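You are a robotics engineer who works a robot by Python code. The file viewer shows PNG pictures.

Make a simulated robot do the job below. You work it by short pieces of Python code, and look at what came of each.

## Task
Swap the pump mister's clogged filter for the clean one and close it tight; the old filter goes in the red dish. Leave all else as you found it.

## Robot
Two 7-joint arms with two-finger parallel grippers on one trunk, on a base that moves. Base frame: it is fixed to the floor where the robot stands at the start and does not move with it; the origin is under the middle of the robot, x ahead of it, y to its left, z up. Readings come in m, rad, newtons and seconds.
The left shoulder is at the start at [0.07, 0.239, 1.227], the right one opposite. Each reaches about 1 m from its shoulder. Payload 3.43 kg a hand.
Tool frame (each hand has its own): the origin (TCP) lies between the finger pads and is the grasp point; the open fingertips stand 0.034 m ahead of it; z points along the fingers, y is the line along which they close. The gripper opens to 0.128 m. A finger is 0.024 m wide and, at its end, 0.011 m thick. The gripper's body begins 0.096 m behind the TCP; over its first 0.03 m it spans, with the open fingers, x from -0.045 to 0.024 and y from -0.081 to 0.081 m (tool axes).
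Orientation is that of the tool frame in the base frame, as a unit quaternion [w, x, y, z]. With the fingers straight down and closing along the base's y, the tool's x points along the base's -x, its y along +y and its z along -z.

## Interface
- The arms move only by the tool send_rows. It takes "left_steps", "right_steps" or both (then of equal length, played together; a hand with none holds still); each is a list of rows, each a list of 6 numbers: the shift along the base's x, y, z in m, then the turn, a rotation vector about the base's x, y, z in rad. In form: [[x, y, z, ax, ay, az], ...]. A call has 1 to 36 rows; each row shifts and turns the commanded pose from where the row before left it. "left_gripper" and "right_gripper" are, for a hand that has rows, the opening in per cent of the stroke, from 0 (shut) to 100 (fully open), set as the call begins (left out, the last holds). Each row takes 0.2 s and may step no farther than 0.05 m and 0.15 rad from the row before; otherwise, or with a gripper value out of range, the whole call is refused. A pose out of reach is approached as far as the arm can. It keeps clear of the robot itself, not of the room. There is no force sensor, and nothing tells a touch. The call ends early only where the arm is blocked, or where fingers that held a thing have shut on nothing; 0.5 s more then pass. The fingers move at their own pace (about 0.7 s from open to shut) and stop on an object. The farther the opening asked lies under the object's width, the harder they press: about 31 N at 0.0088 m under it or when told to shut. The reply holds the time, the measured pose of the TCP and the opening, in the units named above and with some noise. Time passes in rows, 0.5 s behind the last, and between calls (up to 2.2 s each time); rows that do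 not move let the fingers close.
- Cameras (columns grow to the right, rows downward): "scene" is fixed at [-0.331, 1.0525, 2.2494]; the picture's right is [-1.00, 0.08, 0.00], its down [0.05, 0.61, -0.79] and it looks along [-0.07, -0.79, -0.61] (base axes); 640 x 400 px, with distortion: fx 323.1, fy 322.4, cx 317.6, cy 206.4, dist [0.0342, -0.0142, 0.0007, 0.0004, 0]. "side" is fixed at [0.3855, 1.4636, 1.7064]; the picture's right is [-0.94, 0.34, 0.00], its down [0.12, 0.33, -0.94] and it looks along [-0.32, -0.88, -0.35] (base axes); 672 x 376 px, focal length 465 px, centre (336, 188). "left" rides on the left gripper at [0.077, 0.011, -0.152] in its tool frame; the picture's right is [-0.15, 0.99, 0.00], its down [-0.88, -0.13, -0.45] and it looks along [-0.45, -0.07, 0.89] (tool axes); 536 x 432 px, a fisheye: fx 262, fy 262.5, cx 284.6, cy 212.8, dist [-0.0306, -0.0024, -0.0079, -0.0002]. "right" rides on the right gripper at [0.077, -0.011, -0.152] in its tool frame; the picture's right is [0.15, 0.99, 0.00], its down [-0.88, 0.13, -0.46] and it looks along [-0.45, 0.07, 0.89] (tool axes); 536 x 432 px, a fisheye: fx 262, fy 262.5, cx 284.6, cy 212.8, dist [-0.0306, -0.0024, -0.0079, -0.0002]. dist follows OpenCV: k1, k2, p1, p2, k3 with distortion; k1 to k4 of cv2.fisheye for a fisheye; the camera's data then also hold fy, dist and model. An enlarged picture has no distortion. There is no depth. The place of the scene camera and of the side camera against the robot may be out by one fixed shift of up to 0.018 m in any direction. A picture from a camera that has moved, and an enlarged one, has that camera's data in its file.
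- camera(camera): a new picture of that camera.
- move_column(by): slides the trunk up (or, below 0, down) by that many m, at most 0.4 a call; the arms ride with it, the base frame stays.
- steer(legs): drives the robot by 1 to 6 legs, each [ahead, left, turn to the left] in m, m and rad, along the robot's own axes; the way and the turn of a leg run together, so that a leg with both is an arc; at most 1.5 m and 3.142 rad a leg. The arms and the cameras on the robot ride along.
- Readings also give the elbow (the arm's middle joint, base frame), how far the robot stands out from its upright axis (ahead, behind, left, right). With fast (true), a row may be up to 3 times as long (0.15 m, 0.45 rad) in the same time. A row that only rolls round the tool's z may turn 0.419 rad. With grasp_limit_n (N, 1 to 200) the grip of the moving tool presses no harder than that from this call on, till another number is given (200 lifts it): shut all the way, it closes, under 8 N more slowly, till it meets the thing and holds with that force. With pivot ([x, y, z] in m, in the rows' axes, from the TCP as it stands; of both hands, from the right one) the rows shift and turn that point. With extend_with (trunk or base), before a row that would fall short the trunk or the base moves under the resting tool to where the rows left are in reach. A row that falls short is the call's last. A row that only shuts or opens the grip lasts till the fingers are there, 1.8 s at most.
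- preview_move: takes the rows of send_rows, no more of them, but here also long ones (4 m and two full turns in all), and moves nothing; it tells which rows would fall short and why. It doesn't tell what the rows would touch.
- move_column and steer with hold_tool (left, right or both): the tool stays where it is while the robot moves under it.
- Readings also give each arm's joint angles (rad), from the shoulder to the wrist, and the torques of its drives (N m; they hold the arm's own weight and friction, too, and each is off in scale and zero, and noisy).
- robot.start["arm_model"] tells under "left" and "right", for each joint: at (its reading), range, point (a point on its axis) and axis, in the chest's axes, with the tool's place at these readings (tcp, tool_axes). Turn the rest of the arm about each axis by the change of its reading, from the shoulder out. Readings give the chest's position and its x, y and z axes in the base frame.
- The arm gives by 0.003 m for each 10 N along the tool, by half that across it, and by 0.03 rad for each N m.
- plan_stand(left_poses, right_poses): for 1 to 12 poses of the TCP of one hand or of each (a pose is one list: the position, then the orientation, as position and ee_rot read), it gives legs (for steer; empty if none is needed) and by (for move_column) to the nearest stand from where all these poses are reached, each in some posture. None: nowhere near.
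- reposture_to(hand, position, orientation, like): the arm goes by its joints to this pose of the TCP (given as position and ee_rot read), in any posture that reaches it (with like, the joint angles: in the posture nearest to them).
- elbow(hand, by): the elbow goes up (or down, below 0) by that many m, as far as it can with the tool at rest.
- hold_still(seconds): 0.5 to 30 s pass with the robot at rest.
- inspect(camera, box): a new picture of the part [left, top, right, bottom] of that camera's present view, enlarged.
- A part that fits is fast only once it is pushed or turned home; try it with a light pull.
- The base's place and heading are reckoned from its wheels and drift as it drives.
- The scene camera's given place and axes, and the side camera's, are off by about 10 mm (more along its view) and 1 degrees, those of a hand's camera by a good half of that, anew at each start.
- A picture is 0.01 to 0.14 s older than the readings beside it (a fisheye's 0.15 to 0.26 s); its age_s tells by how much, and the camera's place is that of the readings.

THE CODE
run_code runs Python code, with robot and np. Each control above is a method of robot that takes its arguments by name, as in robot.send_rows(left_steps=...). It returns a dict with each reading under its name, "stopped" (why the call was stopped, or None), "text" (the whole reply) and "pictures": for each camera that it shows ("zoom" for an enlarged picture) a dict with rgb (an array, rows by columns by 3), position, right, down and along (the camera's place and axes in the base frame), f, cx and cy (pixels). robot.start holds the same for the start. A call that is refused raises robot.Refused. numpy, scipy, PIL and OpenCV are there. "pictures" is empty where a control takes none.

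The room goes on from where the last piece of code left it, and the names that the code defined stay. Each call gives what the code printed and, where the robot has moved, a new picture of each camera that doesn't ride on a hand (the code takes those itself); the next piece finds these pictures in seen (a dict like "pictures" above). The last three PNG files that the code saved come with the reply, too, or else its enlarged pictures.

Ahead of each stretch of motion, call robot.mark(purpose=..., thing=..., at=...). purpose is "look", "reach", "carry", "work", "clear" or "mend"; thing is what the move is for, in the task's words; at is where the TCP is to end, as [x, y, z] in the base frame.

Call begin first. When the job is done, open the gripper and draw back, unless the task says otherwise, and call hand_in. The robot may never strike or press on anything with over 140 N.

Request:
begin()

```text
The code runs in /workdir/runs/start0.
time: 0.0
left_position: [0.654, -0.0783, 1.1872]
left_ee_rot: [0.0, 0.0, 1.0, -0.001]
left_opening: 0.1278
left_joint angles: [1.791, -0.003, -1.353, 1.108, 1.674, -1.859, 1.152]
left_joint torques: [28.49, 1.63, 6.98, 0.02, 0.26, -0.37, 0.28]
left_elbow: [0.4869, 0.2063, 1.3298]
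right_position: [0.2535, -0.7922, 1.1486]
right_ee_rot: [0.0, -0.001, 1.0, 0.0]
right_opening: 0.1279
right_joint angles: [1.972, 0.529, 1.36, 1.532, 1.23, 1.583, 1.038]
right_joint torques: [15.72, -9.06, -6.4, -3.34, 0.2, 0.29, -0.07]
right_elbow: [0.3945, -0.4834, 1.3716]
trunk travel left (down, up): [-0.708, 0.232]
robot x, y, heading: [-0.0008, -0.0024, -0.004]
stands out: [0.705, 0.299, 0.299, 0.873]
chest position: [0.0051, -0.002, 1.227]
chest axes: [[1.0, 0.0, -0.0041], [0.0, 1.0, 0.0024], [0.0041, -0.0024, 1.0]]
at 0 s; pictures: scene, side
```

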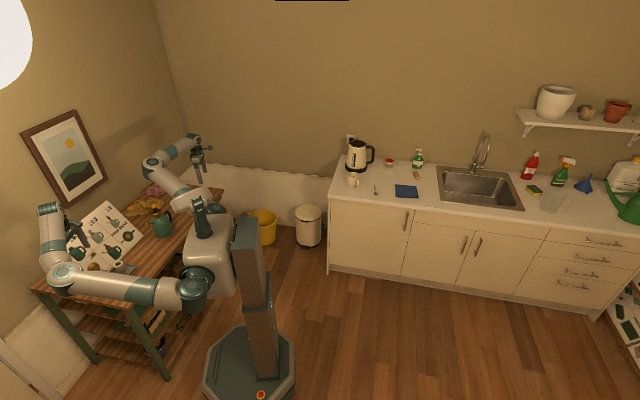

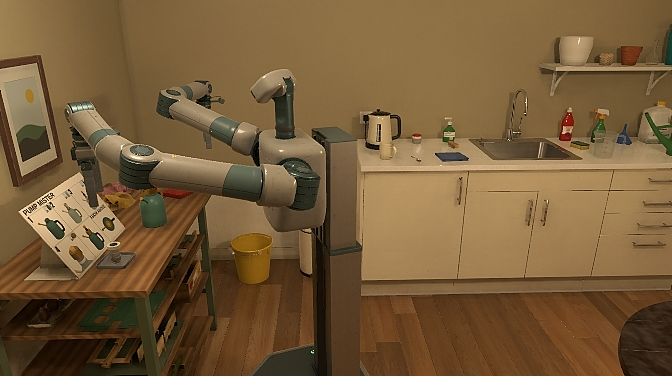

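```python
from PIL import Image
import cv2
def save(p,name,scale=1):
    im=Image.fromarray(np.asarray(p['rgb']).astype(np.uint8))
    if scale!=1: im=im.resize((int(im.width*scale),int(im.height*scale)),Image.LANCZOS)
    im.save(name)
print(robot.start.keys())
print(robot.start['arm_model'])
r=robot.inspect(camera='side',box=[0,150,220,300]); z1=r['pictures']['zoom']; save(z1,'a.png'); print({k:v for k,v in z1.items() if k!='rgb'}, z1['rgb'].shape)
r=robot.camera(camera='left'); L0=r['pictures']['left']; save(L0,'b.png',2); print({k:v for k,v in L0.items() if k!='rgb'})
r=robot.camera(camera='right'); R0=r['pictures']['right']; save(R0,'c.png',2)
```

```text
dict_keys(['stopped', 'text', 'time', 'left_position', 'left_ee_rot', 'left_opening', 'left_joint angles', 'left_joint torques', 'left_elbow', 'right_position', 'right_ee_rot', 'right_opening', 'right_joint angles', 'right_joint torques', 'right_elbow', 'trunk travel left (down, up)', 'robot x, y, heading', 'stands out', 'chest position', 'chest axes', 'pictures', 'arm_model'])
{'left': {'at': [1.79018, -0.00262, -1.35228, 1.10846, 1.6736, -1.85808, 1.15157], 'range': [[-1.15192, 2.96706], [-0.40143, 2.56563], [-2.56563, 2.56563], [0.03491, 2.51327], [-2.86234, 2.86234], [-2.00713, 2.00713], [-3.00197, 3.00197]], 'point': [[0.065, 0.1662, 0.0002], [0.065, 0.2423, 0.0001], [0.1903, 0.2421, 0.0286], [0.4811, 0.2096, 0.102], [0.5523, 0.1296, 0.1366], [0.6415, -0.0705, 0.2028], [0.6419, -0.0708, 0.1478]], 'axis': [[0.0, -1.0, 0.0024], [-0.2217, 0.0023, 0.9751], [-0.9751, 0.0021, -0.2217], [0.2159, -0.219, -0.9516], [-0.3897, 0.8742, -0.2896], [-0.9127, -0.4086, -0.0051], [-0.0074, 0.0039, 1.0]], 'slides': [False, False, False, False, False, False, False], 'tcp': [0.6432, -0.0715, -0.0332], 'tool_axes': [[-1.0, -0.0016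, -0.0074], [-0.0015, 1.0, -0.0039], [0.0074, -0.0039, -1.0]]}, 'right': {'at': [1.97257, 0.52883, 1.35926, 1.53257, 1.23063, 1.58354, 1.03917], 'range': [[-1.15192, 2.96706], [-0.40143, 2.56563], [-2.56563, 2.56563], [0.03491, 2.51327], [-2.86234, 2.86234], [-2.00713, 2.00713], [-3.00197, 3.00197]], 'point': [[0.065, -0.1604, 0.001], [0.065, -0.2365, 0.0012], [0.1669, -0.3013, 0.0452], [0.3873, -0.4799, 0.1478], [0.3594, -0.5882, 0.1603], [0.2437, -0.7857, 0.1634], [0.2441, -0.7859, 0.1084]], 'axis': [[0.0, -1.0, 0.0024], [0.3948, -0.0022, -0.9187], [0.7932, -0.5037, 0.3421], [0.2887, -0.1836, -0.9397], [-0.5055, -0.8628, 0.0132], [0.8629, -0.5054, 0.0087], [0.0073, -0.0048, -1.0]], 'slides': [False, False, False, False, False, False, False], 'tcp': [0.2454, -0.7868, -0.0726], 'tool_axes': [[-1.0, -0.0017, -0.0073], [-0.0017, 1.0, -0.0048], [0.0073, -0.0048, -1.0]]}}
{'position': array([0.3855, 1.4636, 1.7064]), 'right': array([-0.9414,  0.3374,  0.    ]), 'down': array([ 0.1169,  0.3261, -0.9381]), 'along': array([-0.3165, -0.8831, -0.3464]), 'f': 1165.2, 'cx': 842.2, 'cy': 95.3, 'age_s': 0.038} (376, 672, 3)
{'position': array([ 0.5753, -0.0661,  1.3397]), 'right': array([1.434e-01, 9.897e-01, 5.000e-04]), 'down': array([ 0.8815, -0.1279,  0.4546]), 'along': array([ 0.45  , -0.0646, -0.8908]), 'f': 262.0, 'cx': 284.6, 'cy': 212.8, 'fy': 262.5, 'dist': array([-0.0306, -0.0024, -0.0079, -0.0002]), 'model': 'fisheye', 'age_s': 0.211}
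at 0 s; pictures: a.png, b.png, c.png
```

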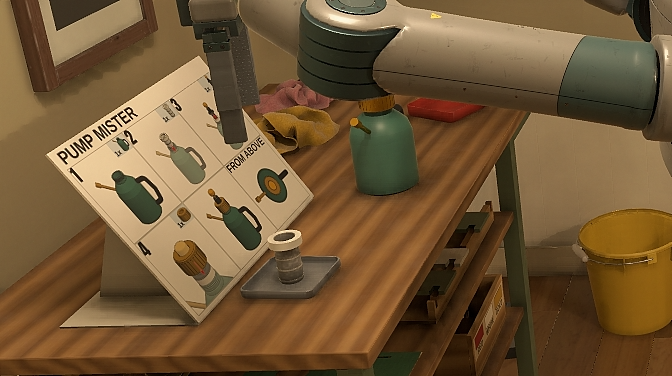

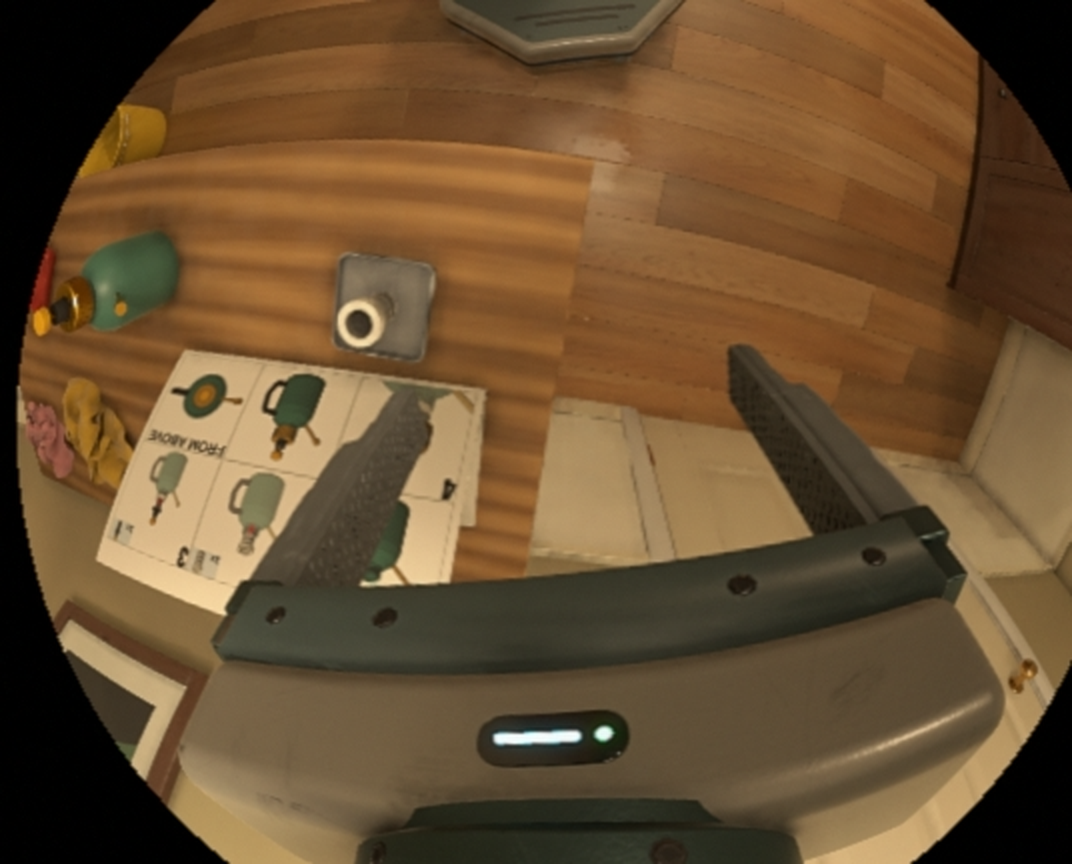

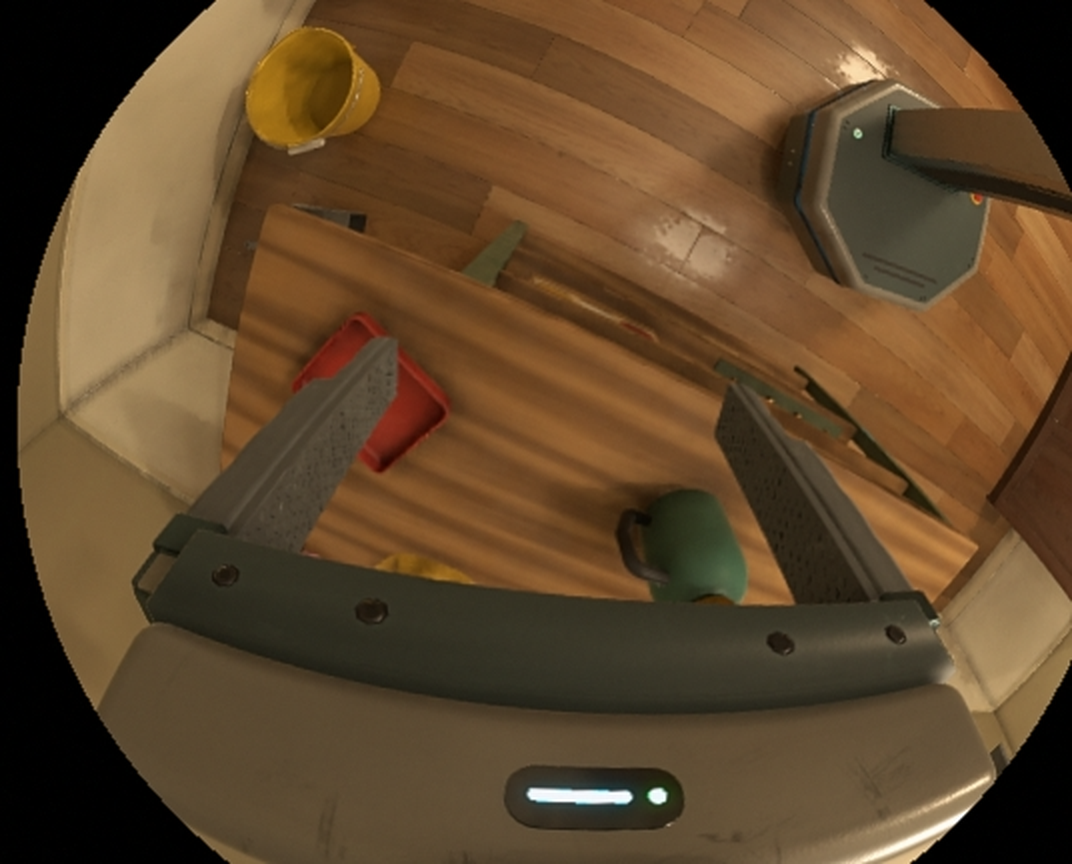

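```python
def zoom(cam,box,name,scale=1):
    r=robot.inspect(camera=cam,box=box); z=r['pictures']['zoom']; save(z,name,scale); return z
z=zoom('side',[10,165,135,285],'a.png',2); print(z['rgb'].shape)
z=zoom('scene',[55,195,150,285],'b.png',2); print(z['rgb'].shape)
z=zoom('left',[45,165,250,310],'c.png',2); print(z['rgb'].shape)
Image.open('c.png').rotate(180).save('c.png')
```

```text
(376, 672, 3)
(397, 640, 3)
(536, 536, 3)
at 0 s; pictures: a.png, b.png, c.png
```

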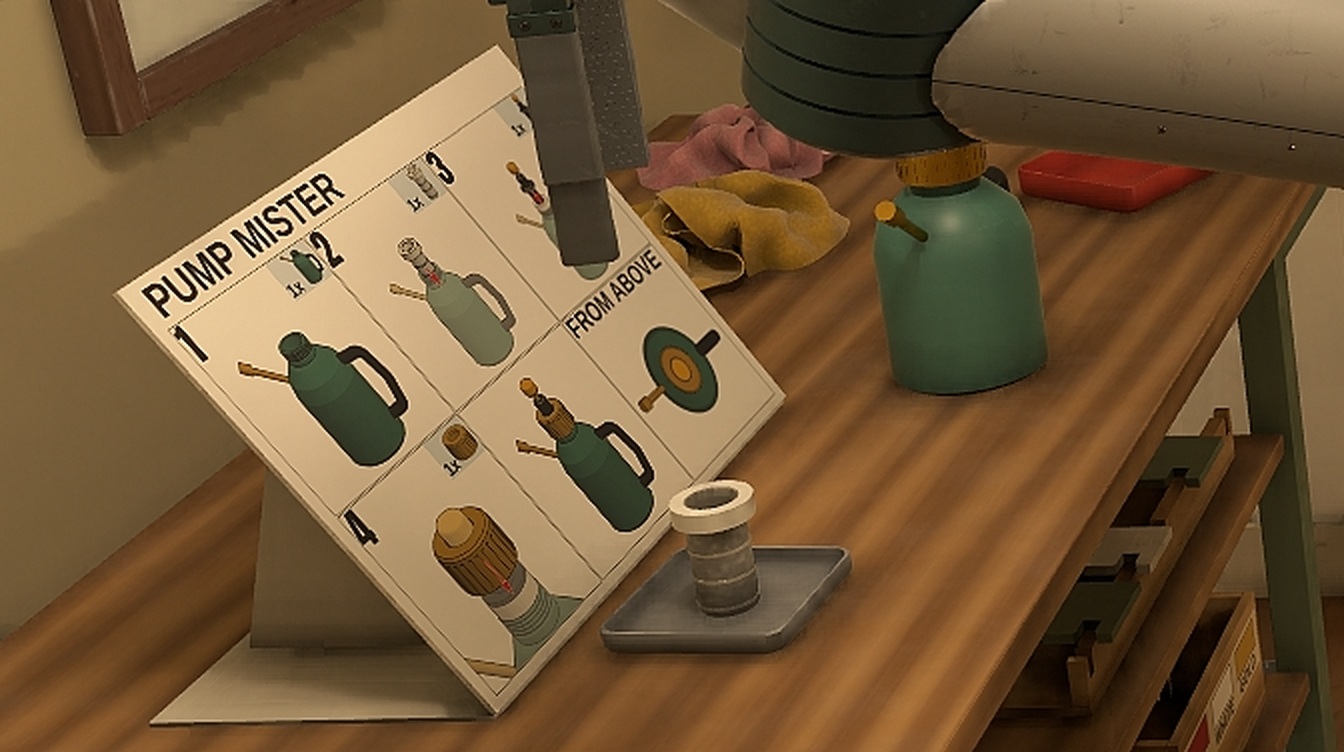

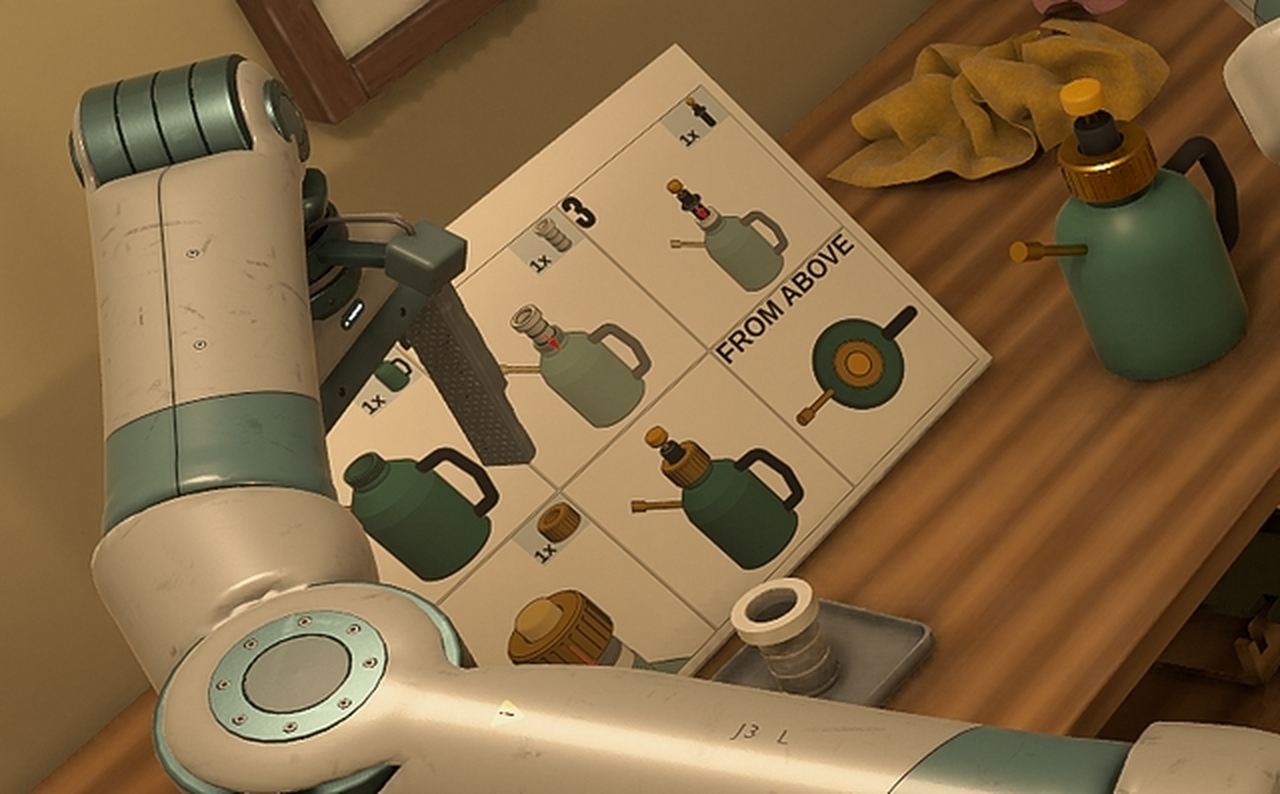

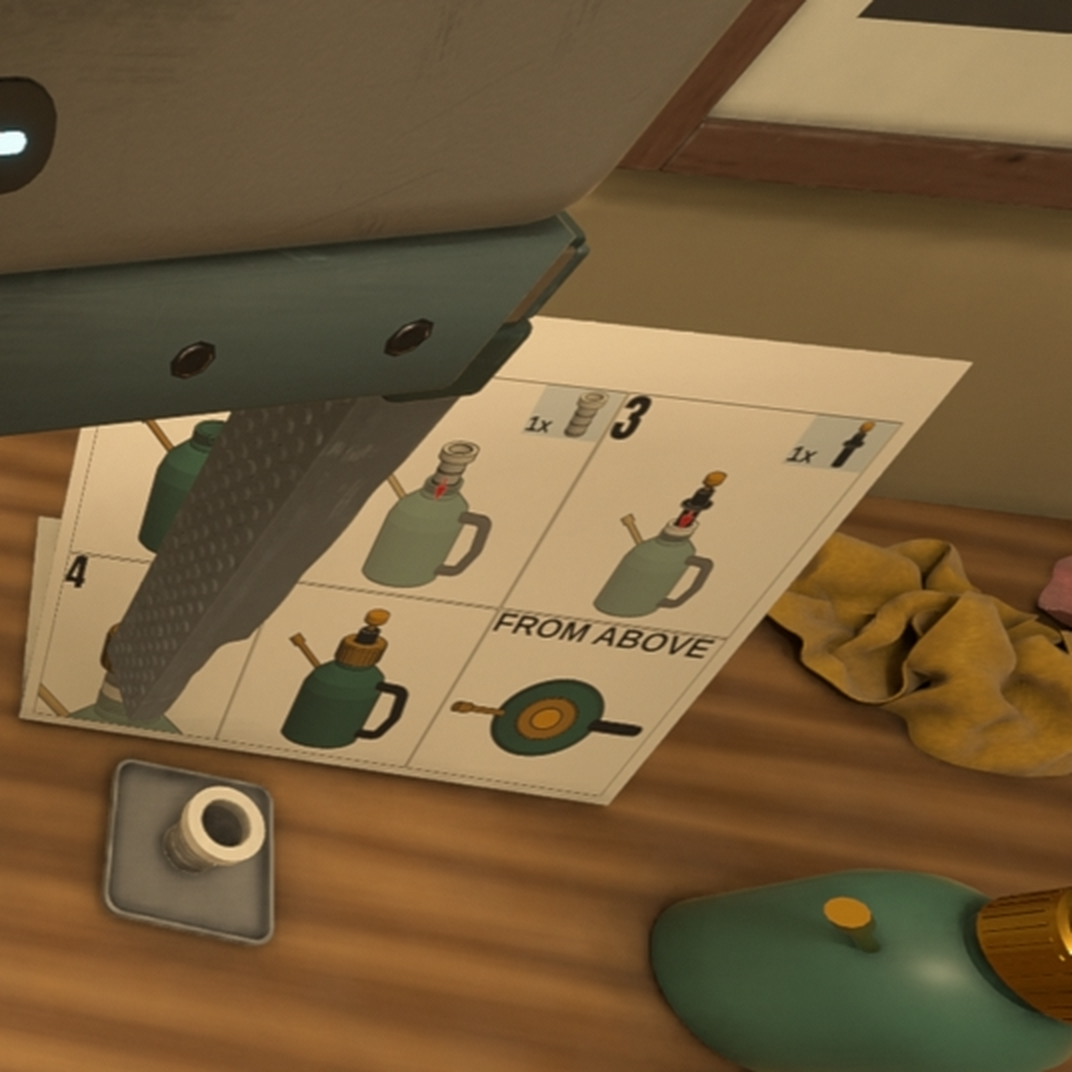

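```python
z=zoom('side',[55,225,115,285],'a.png',2)
z=zoom('scene',[90,200,135,240],'b.png',2)
z=zoom('scene',[140,198,185,243],'c.png',2)
```

```text
at 0 s; pictures: a.png, b.png, c.png
```

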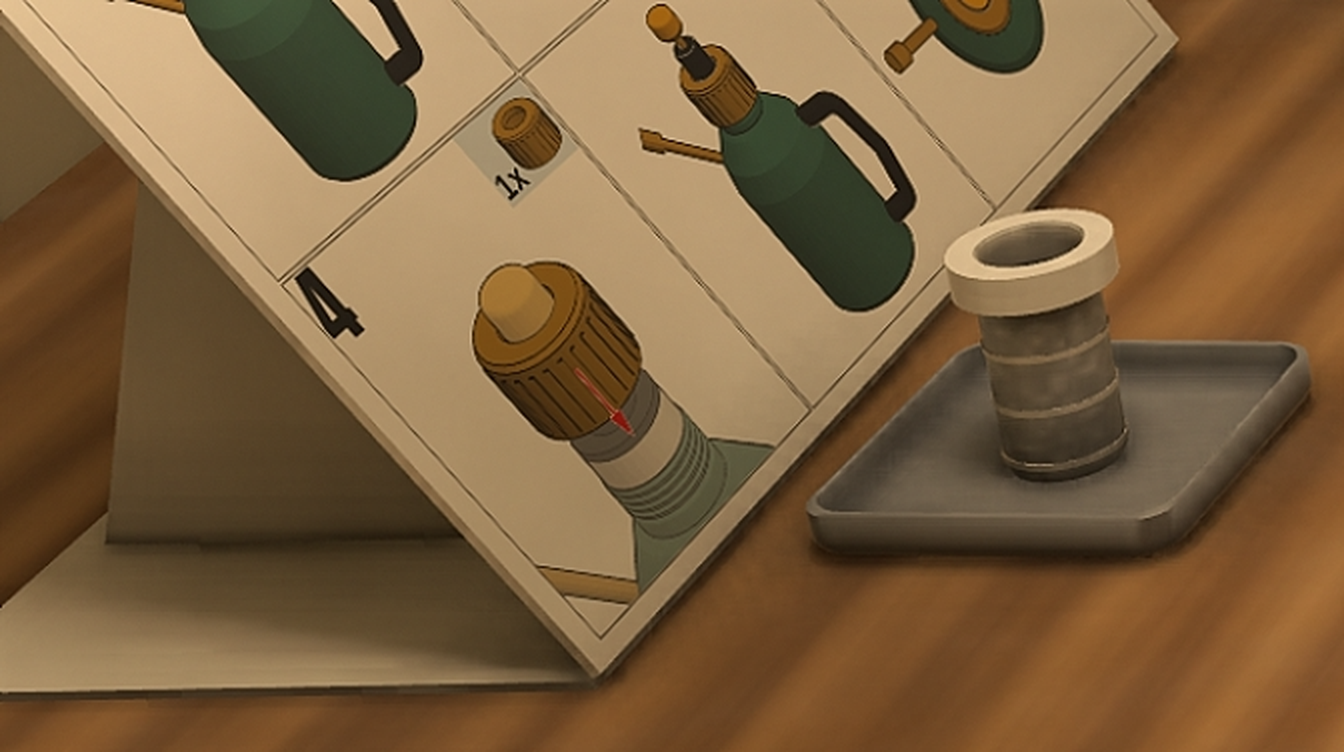

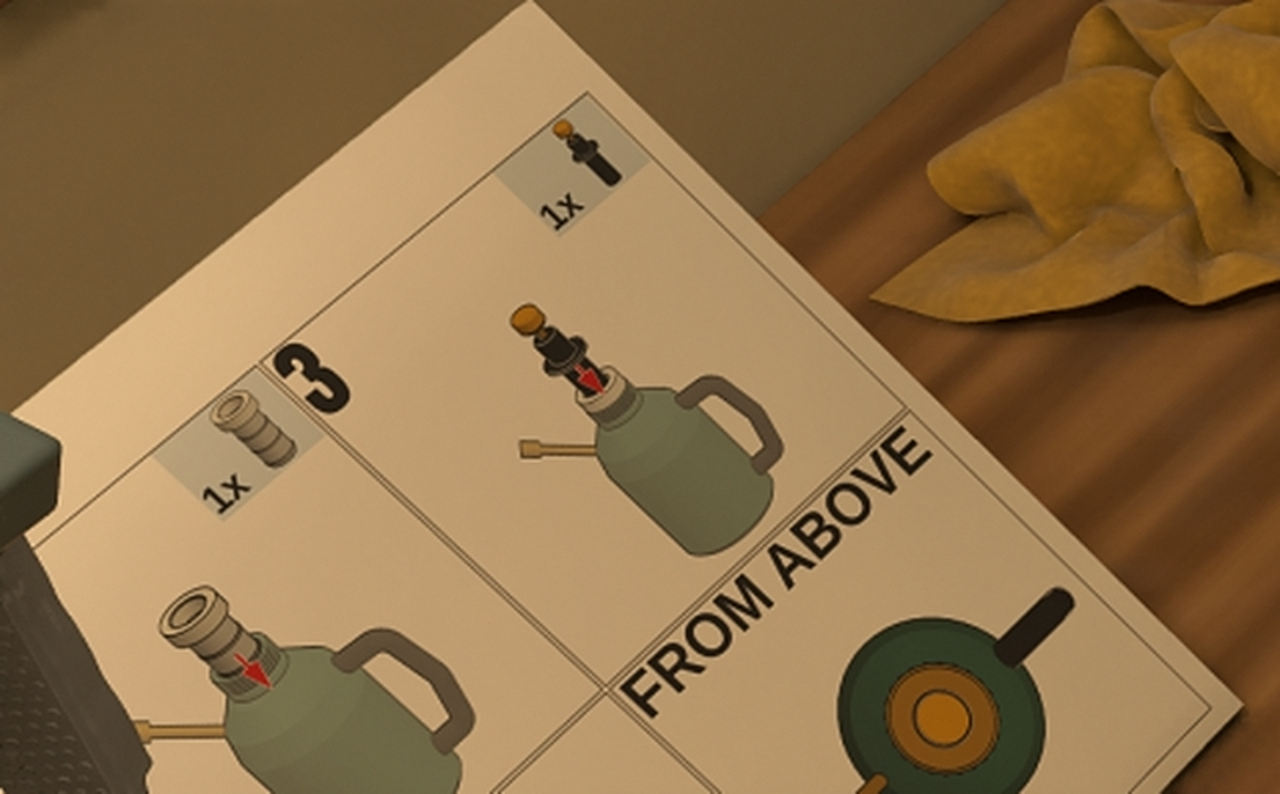

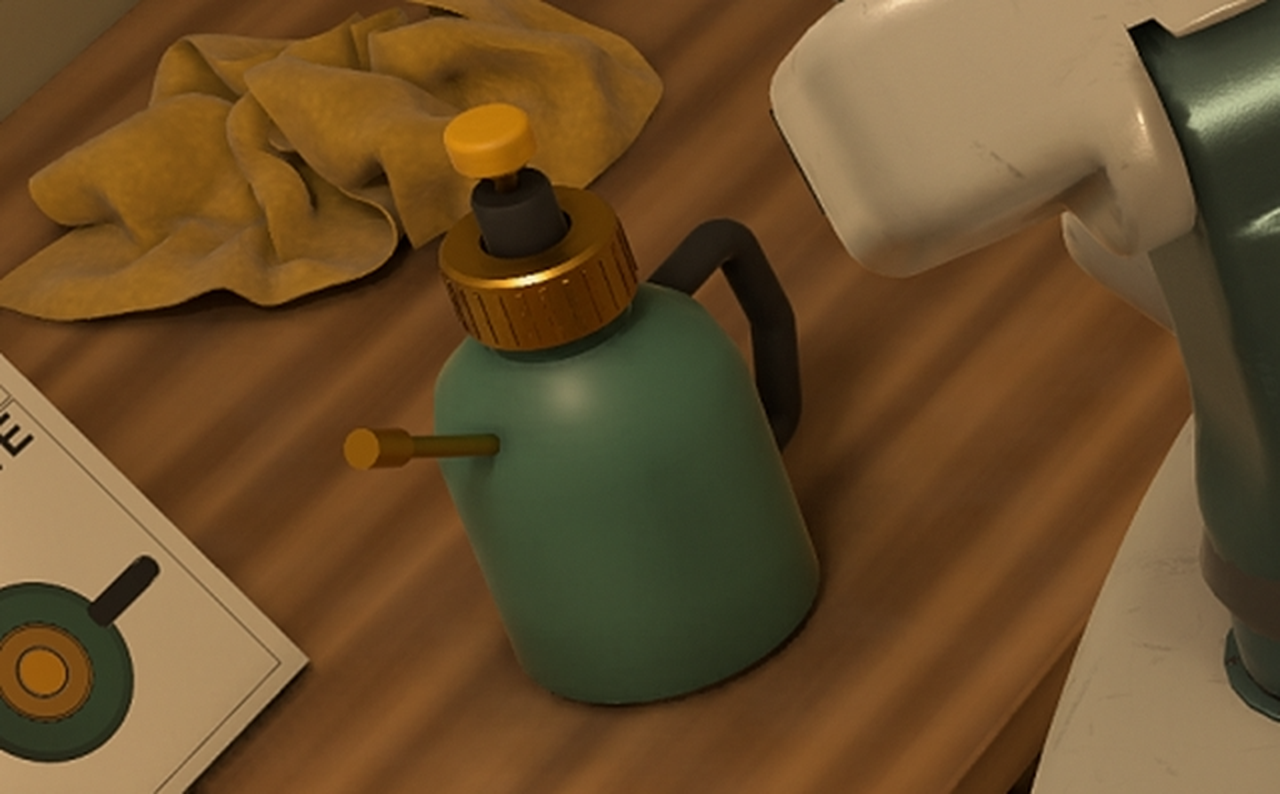

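```python
Zsc=z
def ray(p,u,v):
    f=p['f']; fy=p.get('fy',f)
    if 'dist' in p:
        K=np.array([[f,0,p['cx']],[0,fy,p['cy']],[0,0,1.]])
        pt=np.array([[[u,v]]],float)
        if p.get('model')=='fisheye': x,y=cv2.fisheye.undistortPoints(pt,K,np.array(p['dist'],float))[0,0]
        else: x,y=cv2.undistortPoints(pt,K,np.array(p['dist'],float))[0,0]
    else: x,y=(u-p['cx'])/f,(v-p['cy'])/fy
    d=x*np.array(p['right'])+y*np.array(p['down'])+np.array(p['along'])
    return np.array(p['position'],float),d/np.linalg.norm(d)
def proj(p,X):
    X=np.atleast_2d(X)-np.array(p['position'])
    c=np.stack([X@np.array(p['right']),X@np.array(p['down']),X@np.array(p['along'])],1)
    f=p['f']; fy=p.get('fy',f)
    if 'dist' in p:
        K=np.array([[f,0,p['cx']],[0,fy,p['cy']],[0,0,1.]])
        if p.get('model')=='fisheye': return cv2.fisheye.projectPoints(c[:,None,:],np.zeros(3),np.zeros(3),K,np.array(p['dist'],float))[0][:,0]
        return cv2.projectPoints(c,np.zeros(3),np.zeros(3),K,np.array(p['dist'],float))[0][:,0]
    return np.stack([f*c[:,0]/c[:,2]+p['cx'],fy*c[:,1]/c[:,2]+p['cy']],1)
def tri(*rays):
    A=np.zeros((3,3));b=np.zeros(3)
    for o,d in rays:
        M=np.eye(3)-np.outer(d,d);A+=M;b+=M@o
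    X=np.linalg.solve(A,b)
    return X,[float(np.linalg.norm(np.cross(X-o,d))) for o,d in rays]
def onz(r,z):
    o,d=r; return o+d*(z-o[2])/d[2]
def info(z): print({k:(np.round(v,4).tolist() if not isinstance(v,str) else v) for k,v in z.items() if k!='rgb'},z['rgb'].shape)
Zl=zoom('left',[5,100,105,200],'a.png',2); info(Zl)
Zlf=zoom('left',[150,110,235,195],'b.png',2); info(Zlf)
Zr=zoom('right',[295,225,395,325],'c.png',2); info(Zr); info(Zsc)
```

```text
{'position': [0.5753, -0.0661, 1.3397], 'right': [0.1434, 0.9897, 0.0005], 'down': [0.8815, -0.1279, 0.4546], 'along': [0.45, -0.0646, -0.8908], 'f': 257.1, 'cx': 551.2, 'cy': 551.2, 'age_s': 0.211} (536, 536, 3)
{'position': [0.5753, -0.0661, 1.3397], 'right': [0.1434, 0.9897, 0.0005], 'down': [0.8815, -0.1279, 0.4546], 'along': [0.45, -0.0646, -0.8908], 'f': 1279.2, 'cx': 781.5, 'cy': 609.7, 'age_s': 0.211} (536, 536, 3)
{'position': [0.178, -0.8047, 1.3006], 'right': [-0.1467, 0.9892, 0.0006], 'down': [0.8815, 0.1306, 0.4538], 'along': [0.4487, 0.067, -0.8911], 'f': 1194.6, 'cx': -47.4, 'cy': -55.5, 'age_s': 0.222} (536, 536, 3)
{'position': [-0.331, 1.0525, 2.2494], 'right': [-0.9964, 0.0844, 0.0], 'down': [0.0513, 0.606, -0.7938], 'along': [-0.067, -0.791, -0.6082], 'f': 2860.6, 'cx': 1683.5, 'cy': 74.5, 'age_s': 0.025} (397, 640, 3)
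at 0 s; pictures: a.png, b.png, c.png
```

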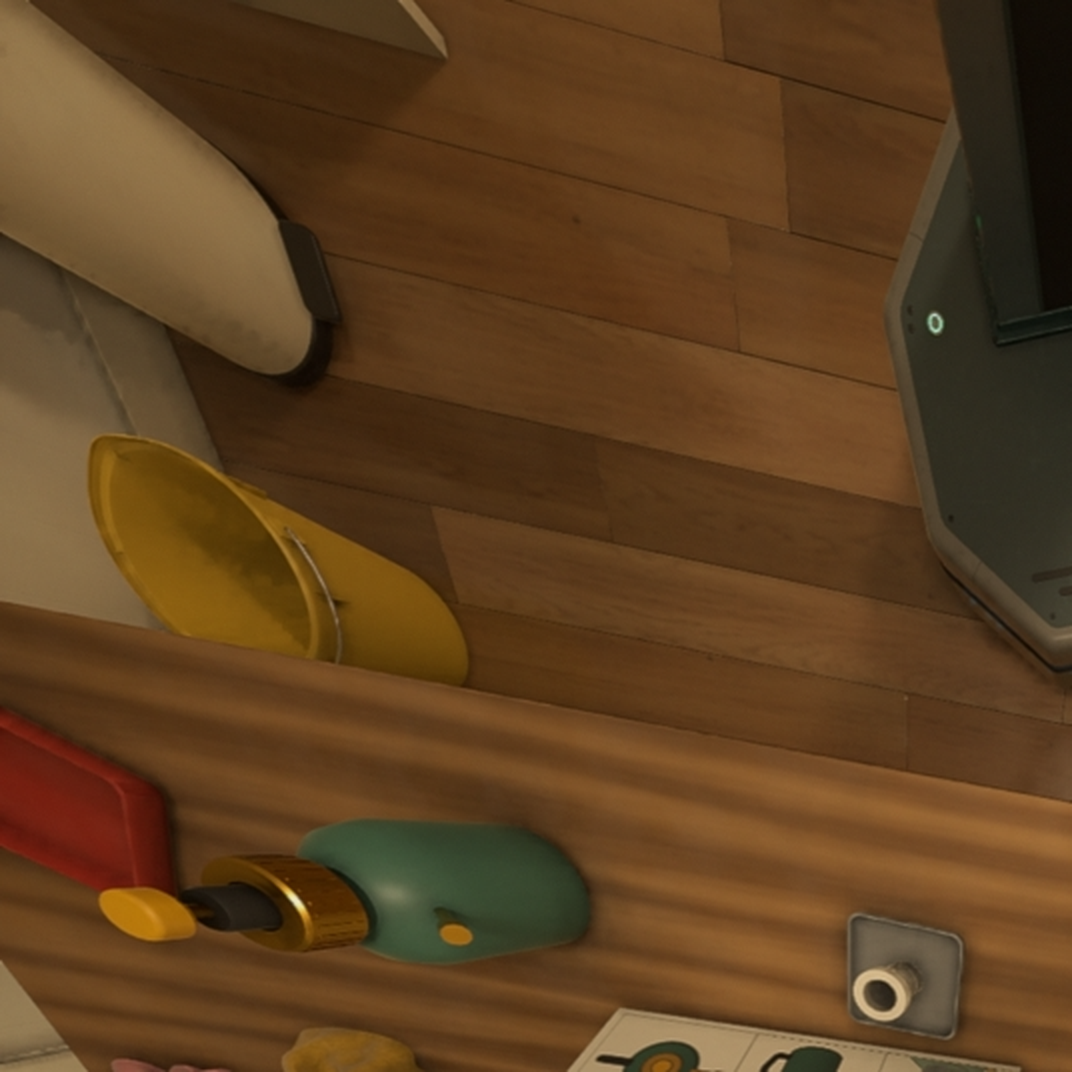

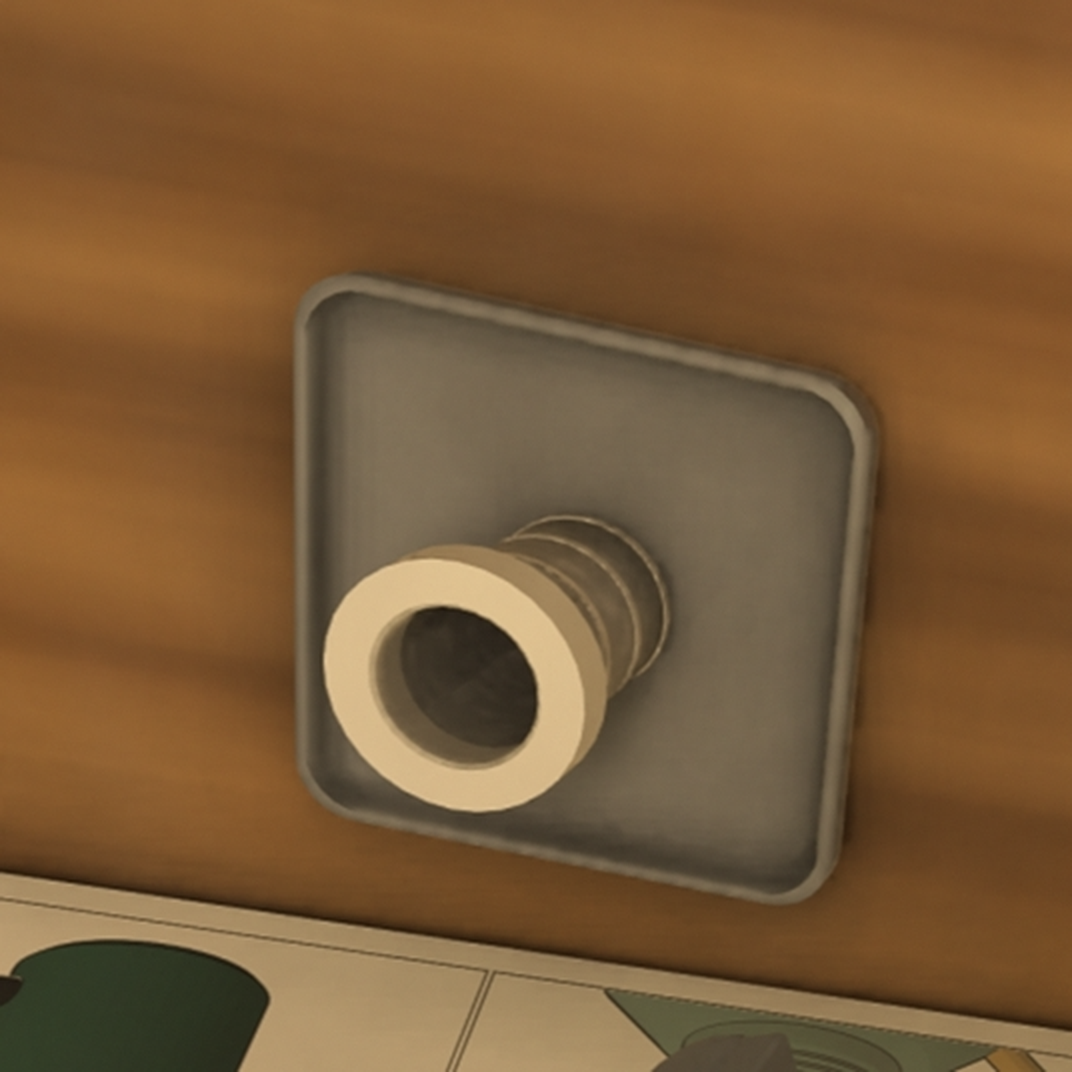

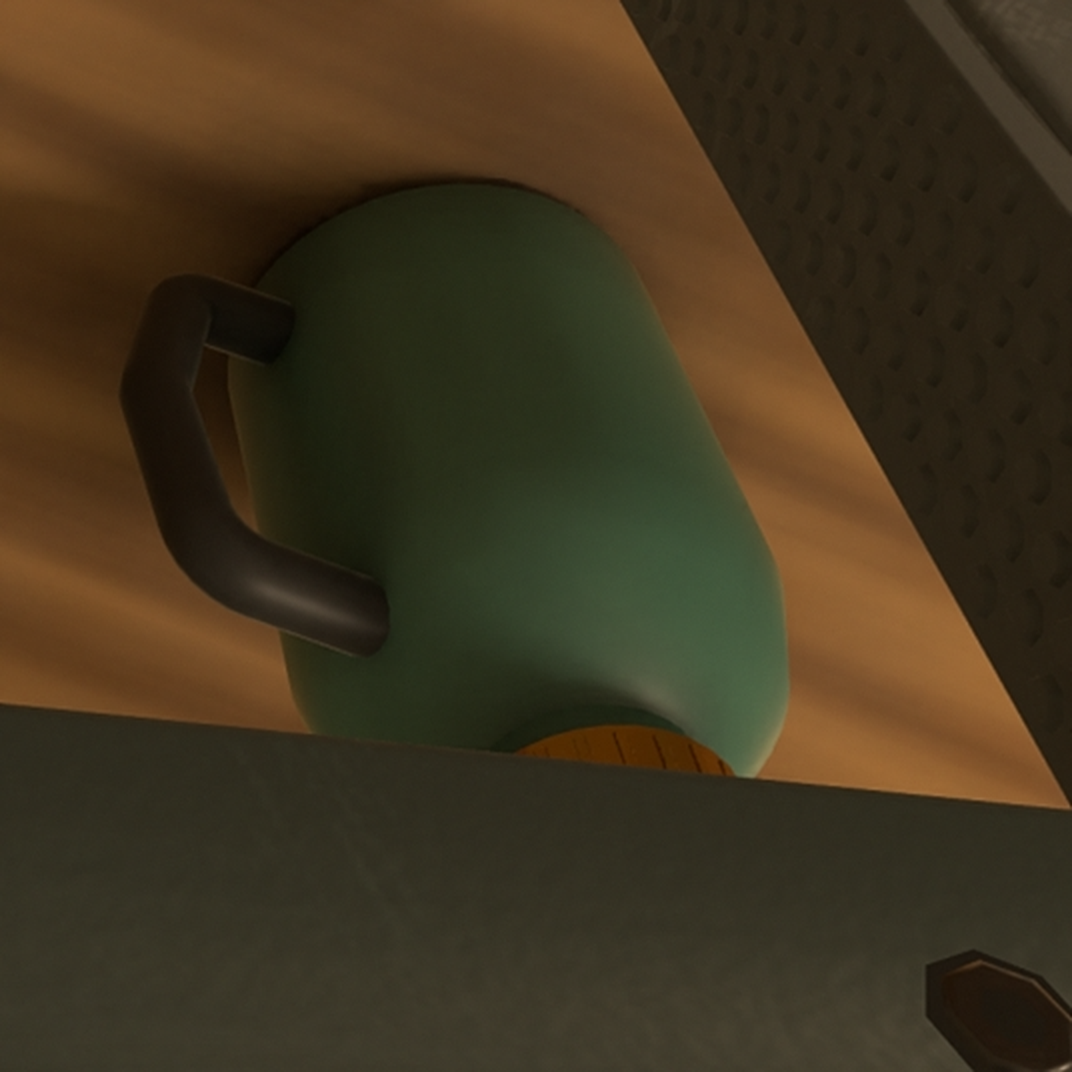

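```python
Zsf=zoom('side',[55,225,115,285],'x.png',2)
Zsm=zoom('side',[120,175,190,235],'a.png',2)
Zsc2=zoom('scene',[55,195,150,285],'x.png',2)
def r2(p,u,v,s=2): return ray(p,(u+.5)/s-.5,(v+.5)/s-.5)
print('knob',tri(r2(Zsc,486,127),r2(Zl,130,912)))
print('nozzle',tri(r2(Zsc,361,449),r2(Zl,457,934)))
print('filter top',tri(r2(Zlf,455,686),r2(Zsf,1030,245),r2(Zsc2,773,604)))
print('filter top',tri(r2(Zlf,455,686),r2(Zsf,1030,245)))
print('filter top',tri(r2(Zlf,455,686),r2(Zsc2,773,604)))
print('bench corner',tri(r2(L0,594,160),r2(R0,977,546)))
print('bench corner',tri(r2(L0,594,160),r2(R0,977,546),ray(z1,368,354)))
Zrd=zoom('right',[135,145,235,245],'b.png',2)
Zsd=zoom('scene',[120,160,240,250],'c.png',2)
```

```text
knob (array([ 0.53381824, -0.61045984,  1.03971749]), [0.004944329781749429, 0.004944329781749621])
nozzle (array([ 0.56824011, -0.51793696,  0.97394426]), [0.004446215505951621, 0.004446215505951558])
filter top (array([ 0.65212435, -0.26497739,  0.91553953]), [0.010710423874212177, 0.011582417752278458, 0.002184991077084451])
filter top (array([ 0.6518471 , -0.26697183,  0.91503458]), [0.011082667834620027, 0.011082667834620101])
filter top (array([ 0.66493256, -0.27578165,  0.90014296]), [0.0019972764344982487, 0.001997276434498279])
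bench corner (array([ 0.55718992, -0.03848863,  0.79910154]), [0.0005087620377550828, 0.0005087620377550552])
bench corner (array([ 0.547047  , -0.0484248 ,  0.81403798]), [0.014236398698941385, 0.0073738250766399544, 0.0150576411891742])
at 0 s; pictures: x.png, b.png, c.png
```

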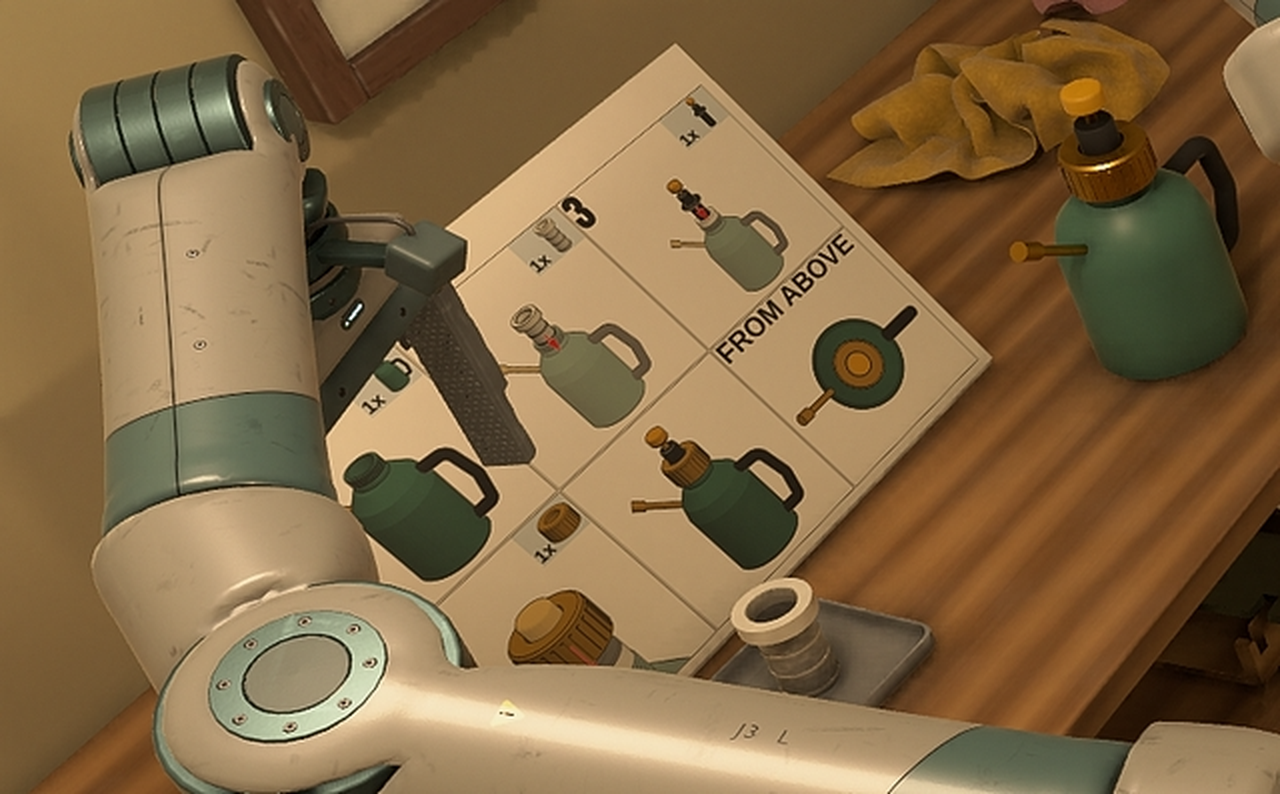

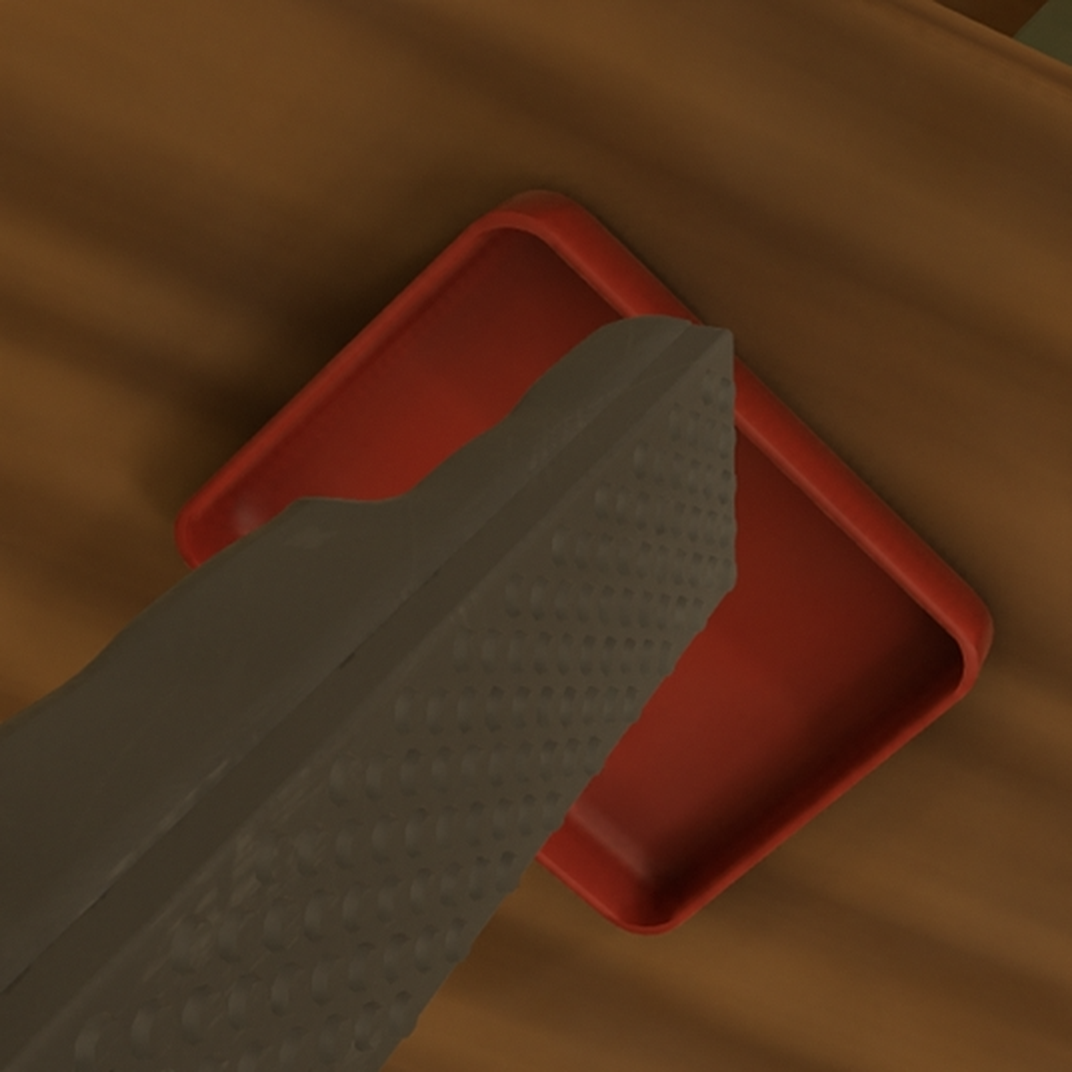

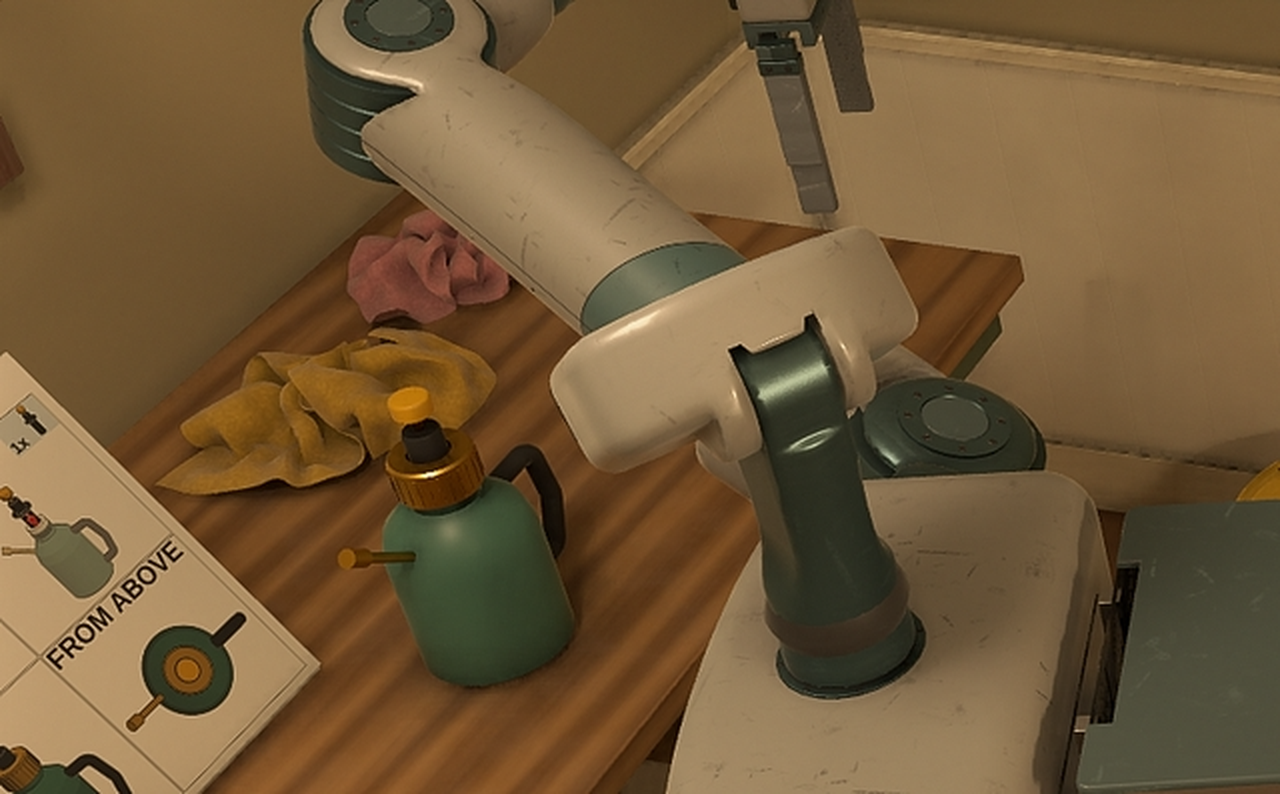

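```python
print('far corner',tri(r2(R0,272,205),r2(Zsd,1020,257)))
for zt in (0.80,0.82):
    print('zt',zt)
    print(' edge R',[np.round(onz(r2(R0,u,v),zt),3) for u,v in [(272,205),(480,281),(720,393),(977,546)]])
    print(' edge L',[np.round(onz(r2(L0,u,v),zt),3) for u,v in [(594,160),(400,138),(165,155)]])
    print(' dish',[np.round(onz(r2(Zrd,u,v),zt+.02),3) for u,v in [(510,210),(975,660),(650,932),(178,530)]])
    print(' dish L',[np.round(onz(r2(Zl,u,v),zt+.02),3) for u,v in [(128,790)]])
    print(' tray',[np.round(onz(r2(Zlf,u,v),zt+.01),3) for u,v in [(305,275),(870,385),(825,905),(300,805)]])
    print(' card bottom',[np.round(onz(r2(L0,u,v),zt),3) for u,v in [(185,350),(486,389)]])
    print(' bottle base R',[np.round(onz(r2(Zr,u,v),zt),3) for u,v in [(300,240),(450,184),(580,210)]])
    print(' bottle base L',[np.round(onz(r2(Zl,u,v),zt),3) for u,v in [(530,830),(590,900),(578,940)]])
    print(' bottle base S',[np.round(onz(r2(Zsc,u,v),zt),3) for u,v in [(545,688),(700,692),(815,600)]])
print('card top right',tri(r2(L0,97,559),r2(Zsc2,675,44)))
print('card bottom right',tri(r2(L0,185,350),r2(Zsc2,992,356)))
```

```text
far corner (array([ 0.22147449, -1.10652649,  0.81011136]), [0.003881791510515567, 0.0038817915105157316])
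zt 0.8
 edge R [array([ 0.219, -1.114,  0.8  ]), array([ 0.286, -0.877,  0.8  ]), array([ 0.367, -0.614,  0.8  ]), array([ 0.556, -0.04 ,  0.8  ])]
 edge L [array([ 0.558, -0.039,  0.8  ]), array([ 0.495, -0.23 ,  0.8  ]), array([ 0.391, -0.56 ,  0.8  ])]
 dish [array([ 0.33 , -0.999,  0.82 ]), array([ 0.423, -0.895,  0.82 ]), array([ 0.512, -0.973,  0.82 ]), array([ 0.417, -1.078,  0.82 ])]
 dish L [array([ 0.416, -0.895,  0.82 ])]
 tray [array([ 0.602, -0.318,  0.81 ]), array([ 0.638, -0.214,  0.81 ]), array([ 0.743, -0.253,  0.81 ]), array([ 0.705, -0.359,  0.81 ])]
 card bottom [array([ 0.659, -0.603,  0.8  ]), array([ 0.788, -0.192,  0.8  ])]
 bottle base R [array([ 0.514, -0.653,  0.8  ]), array([ 0.492, -0.62 ,  0.8  ]), array([ 0.495, -0.585,  0.8  ])]
 bottle base L [array([ 0.491, -0.59 ,  0.8  ]), array([ 0.555, -0.571,  0.8  ]), array([ 0.588, -0.605,  0.8  ])]
 bottle base S [array([ 0.58 , -0.594,  0.8  ]), array([ 0.522, -0.587,  0.8  ]), array([ 0.494, -0.635,  0.8  ])]
zt 0.82
 edge R [array([ 0.217, -1.102,  0.82 ]), array([ 0.282, -0.874,  0.82 ]), array([ 0.36 , -0.621,  0.82 ]), array([ 0.541, -0.07 ,  0.82 ])]
 edge L [array([ 0.558, -0.04 ,  0.82 ]), array([ 0.498, -0.224,  0.82 ]), array([ 0.398, -0.542,  0.82 ])]
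 dish [array([ 0.323, -0.991,  0.84 ]), array([ 0.413, -0.891,  0.84 ]), array([ 0.498, -0.966,  0.84 ]), array([ 0.407, -1.067,  0.84 ])]
 dish L [array([ 0.422, -0.863,  0.84 ])]
 tray [array([ 0.601, -0.309,  0.83 ]), array([ 0.636, -0.209,  0.83 ]), array([ 0.737, -0.246,  0.83 ]), array([ 0.7  , -0.347,  0.83 ])]
 card bottom [array([ 0.656, -0.583,  0.82 ]), array([ 0.78 , -0.187,  0.82 ])]
 bottle base R [array([ 0.501, -0.659,  0.82 ]), array([ 0.48 , -0.627,  0.82 ]), array([ 0.482, -0.594,  0.82 ])]
 bottle base L [array([ 0.494, -0.571,  0.82 ]), array([ 0.555, -0.552,  0.82 ]), array([ 0.588, -0.585,  0.82 ])]
 bottle base S [array([ 0.568, -0.571,  0.82 ]), array([ 0.511, -0.564,  0.82 ]), array([ 0.482, -0.612,  0.82 ])]
card top right (array([ 0.80719383, -0.64897479,  1.07048753]), [0.0044216317601983406, 0.004421631760198686])
card bottom right (array([ 0.65476982, -0.58272487,  0.82606376]), [0.004006356801069449, 0.00400635680106975])
at 0 s; pictures: none, as the robot has not moved
```

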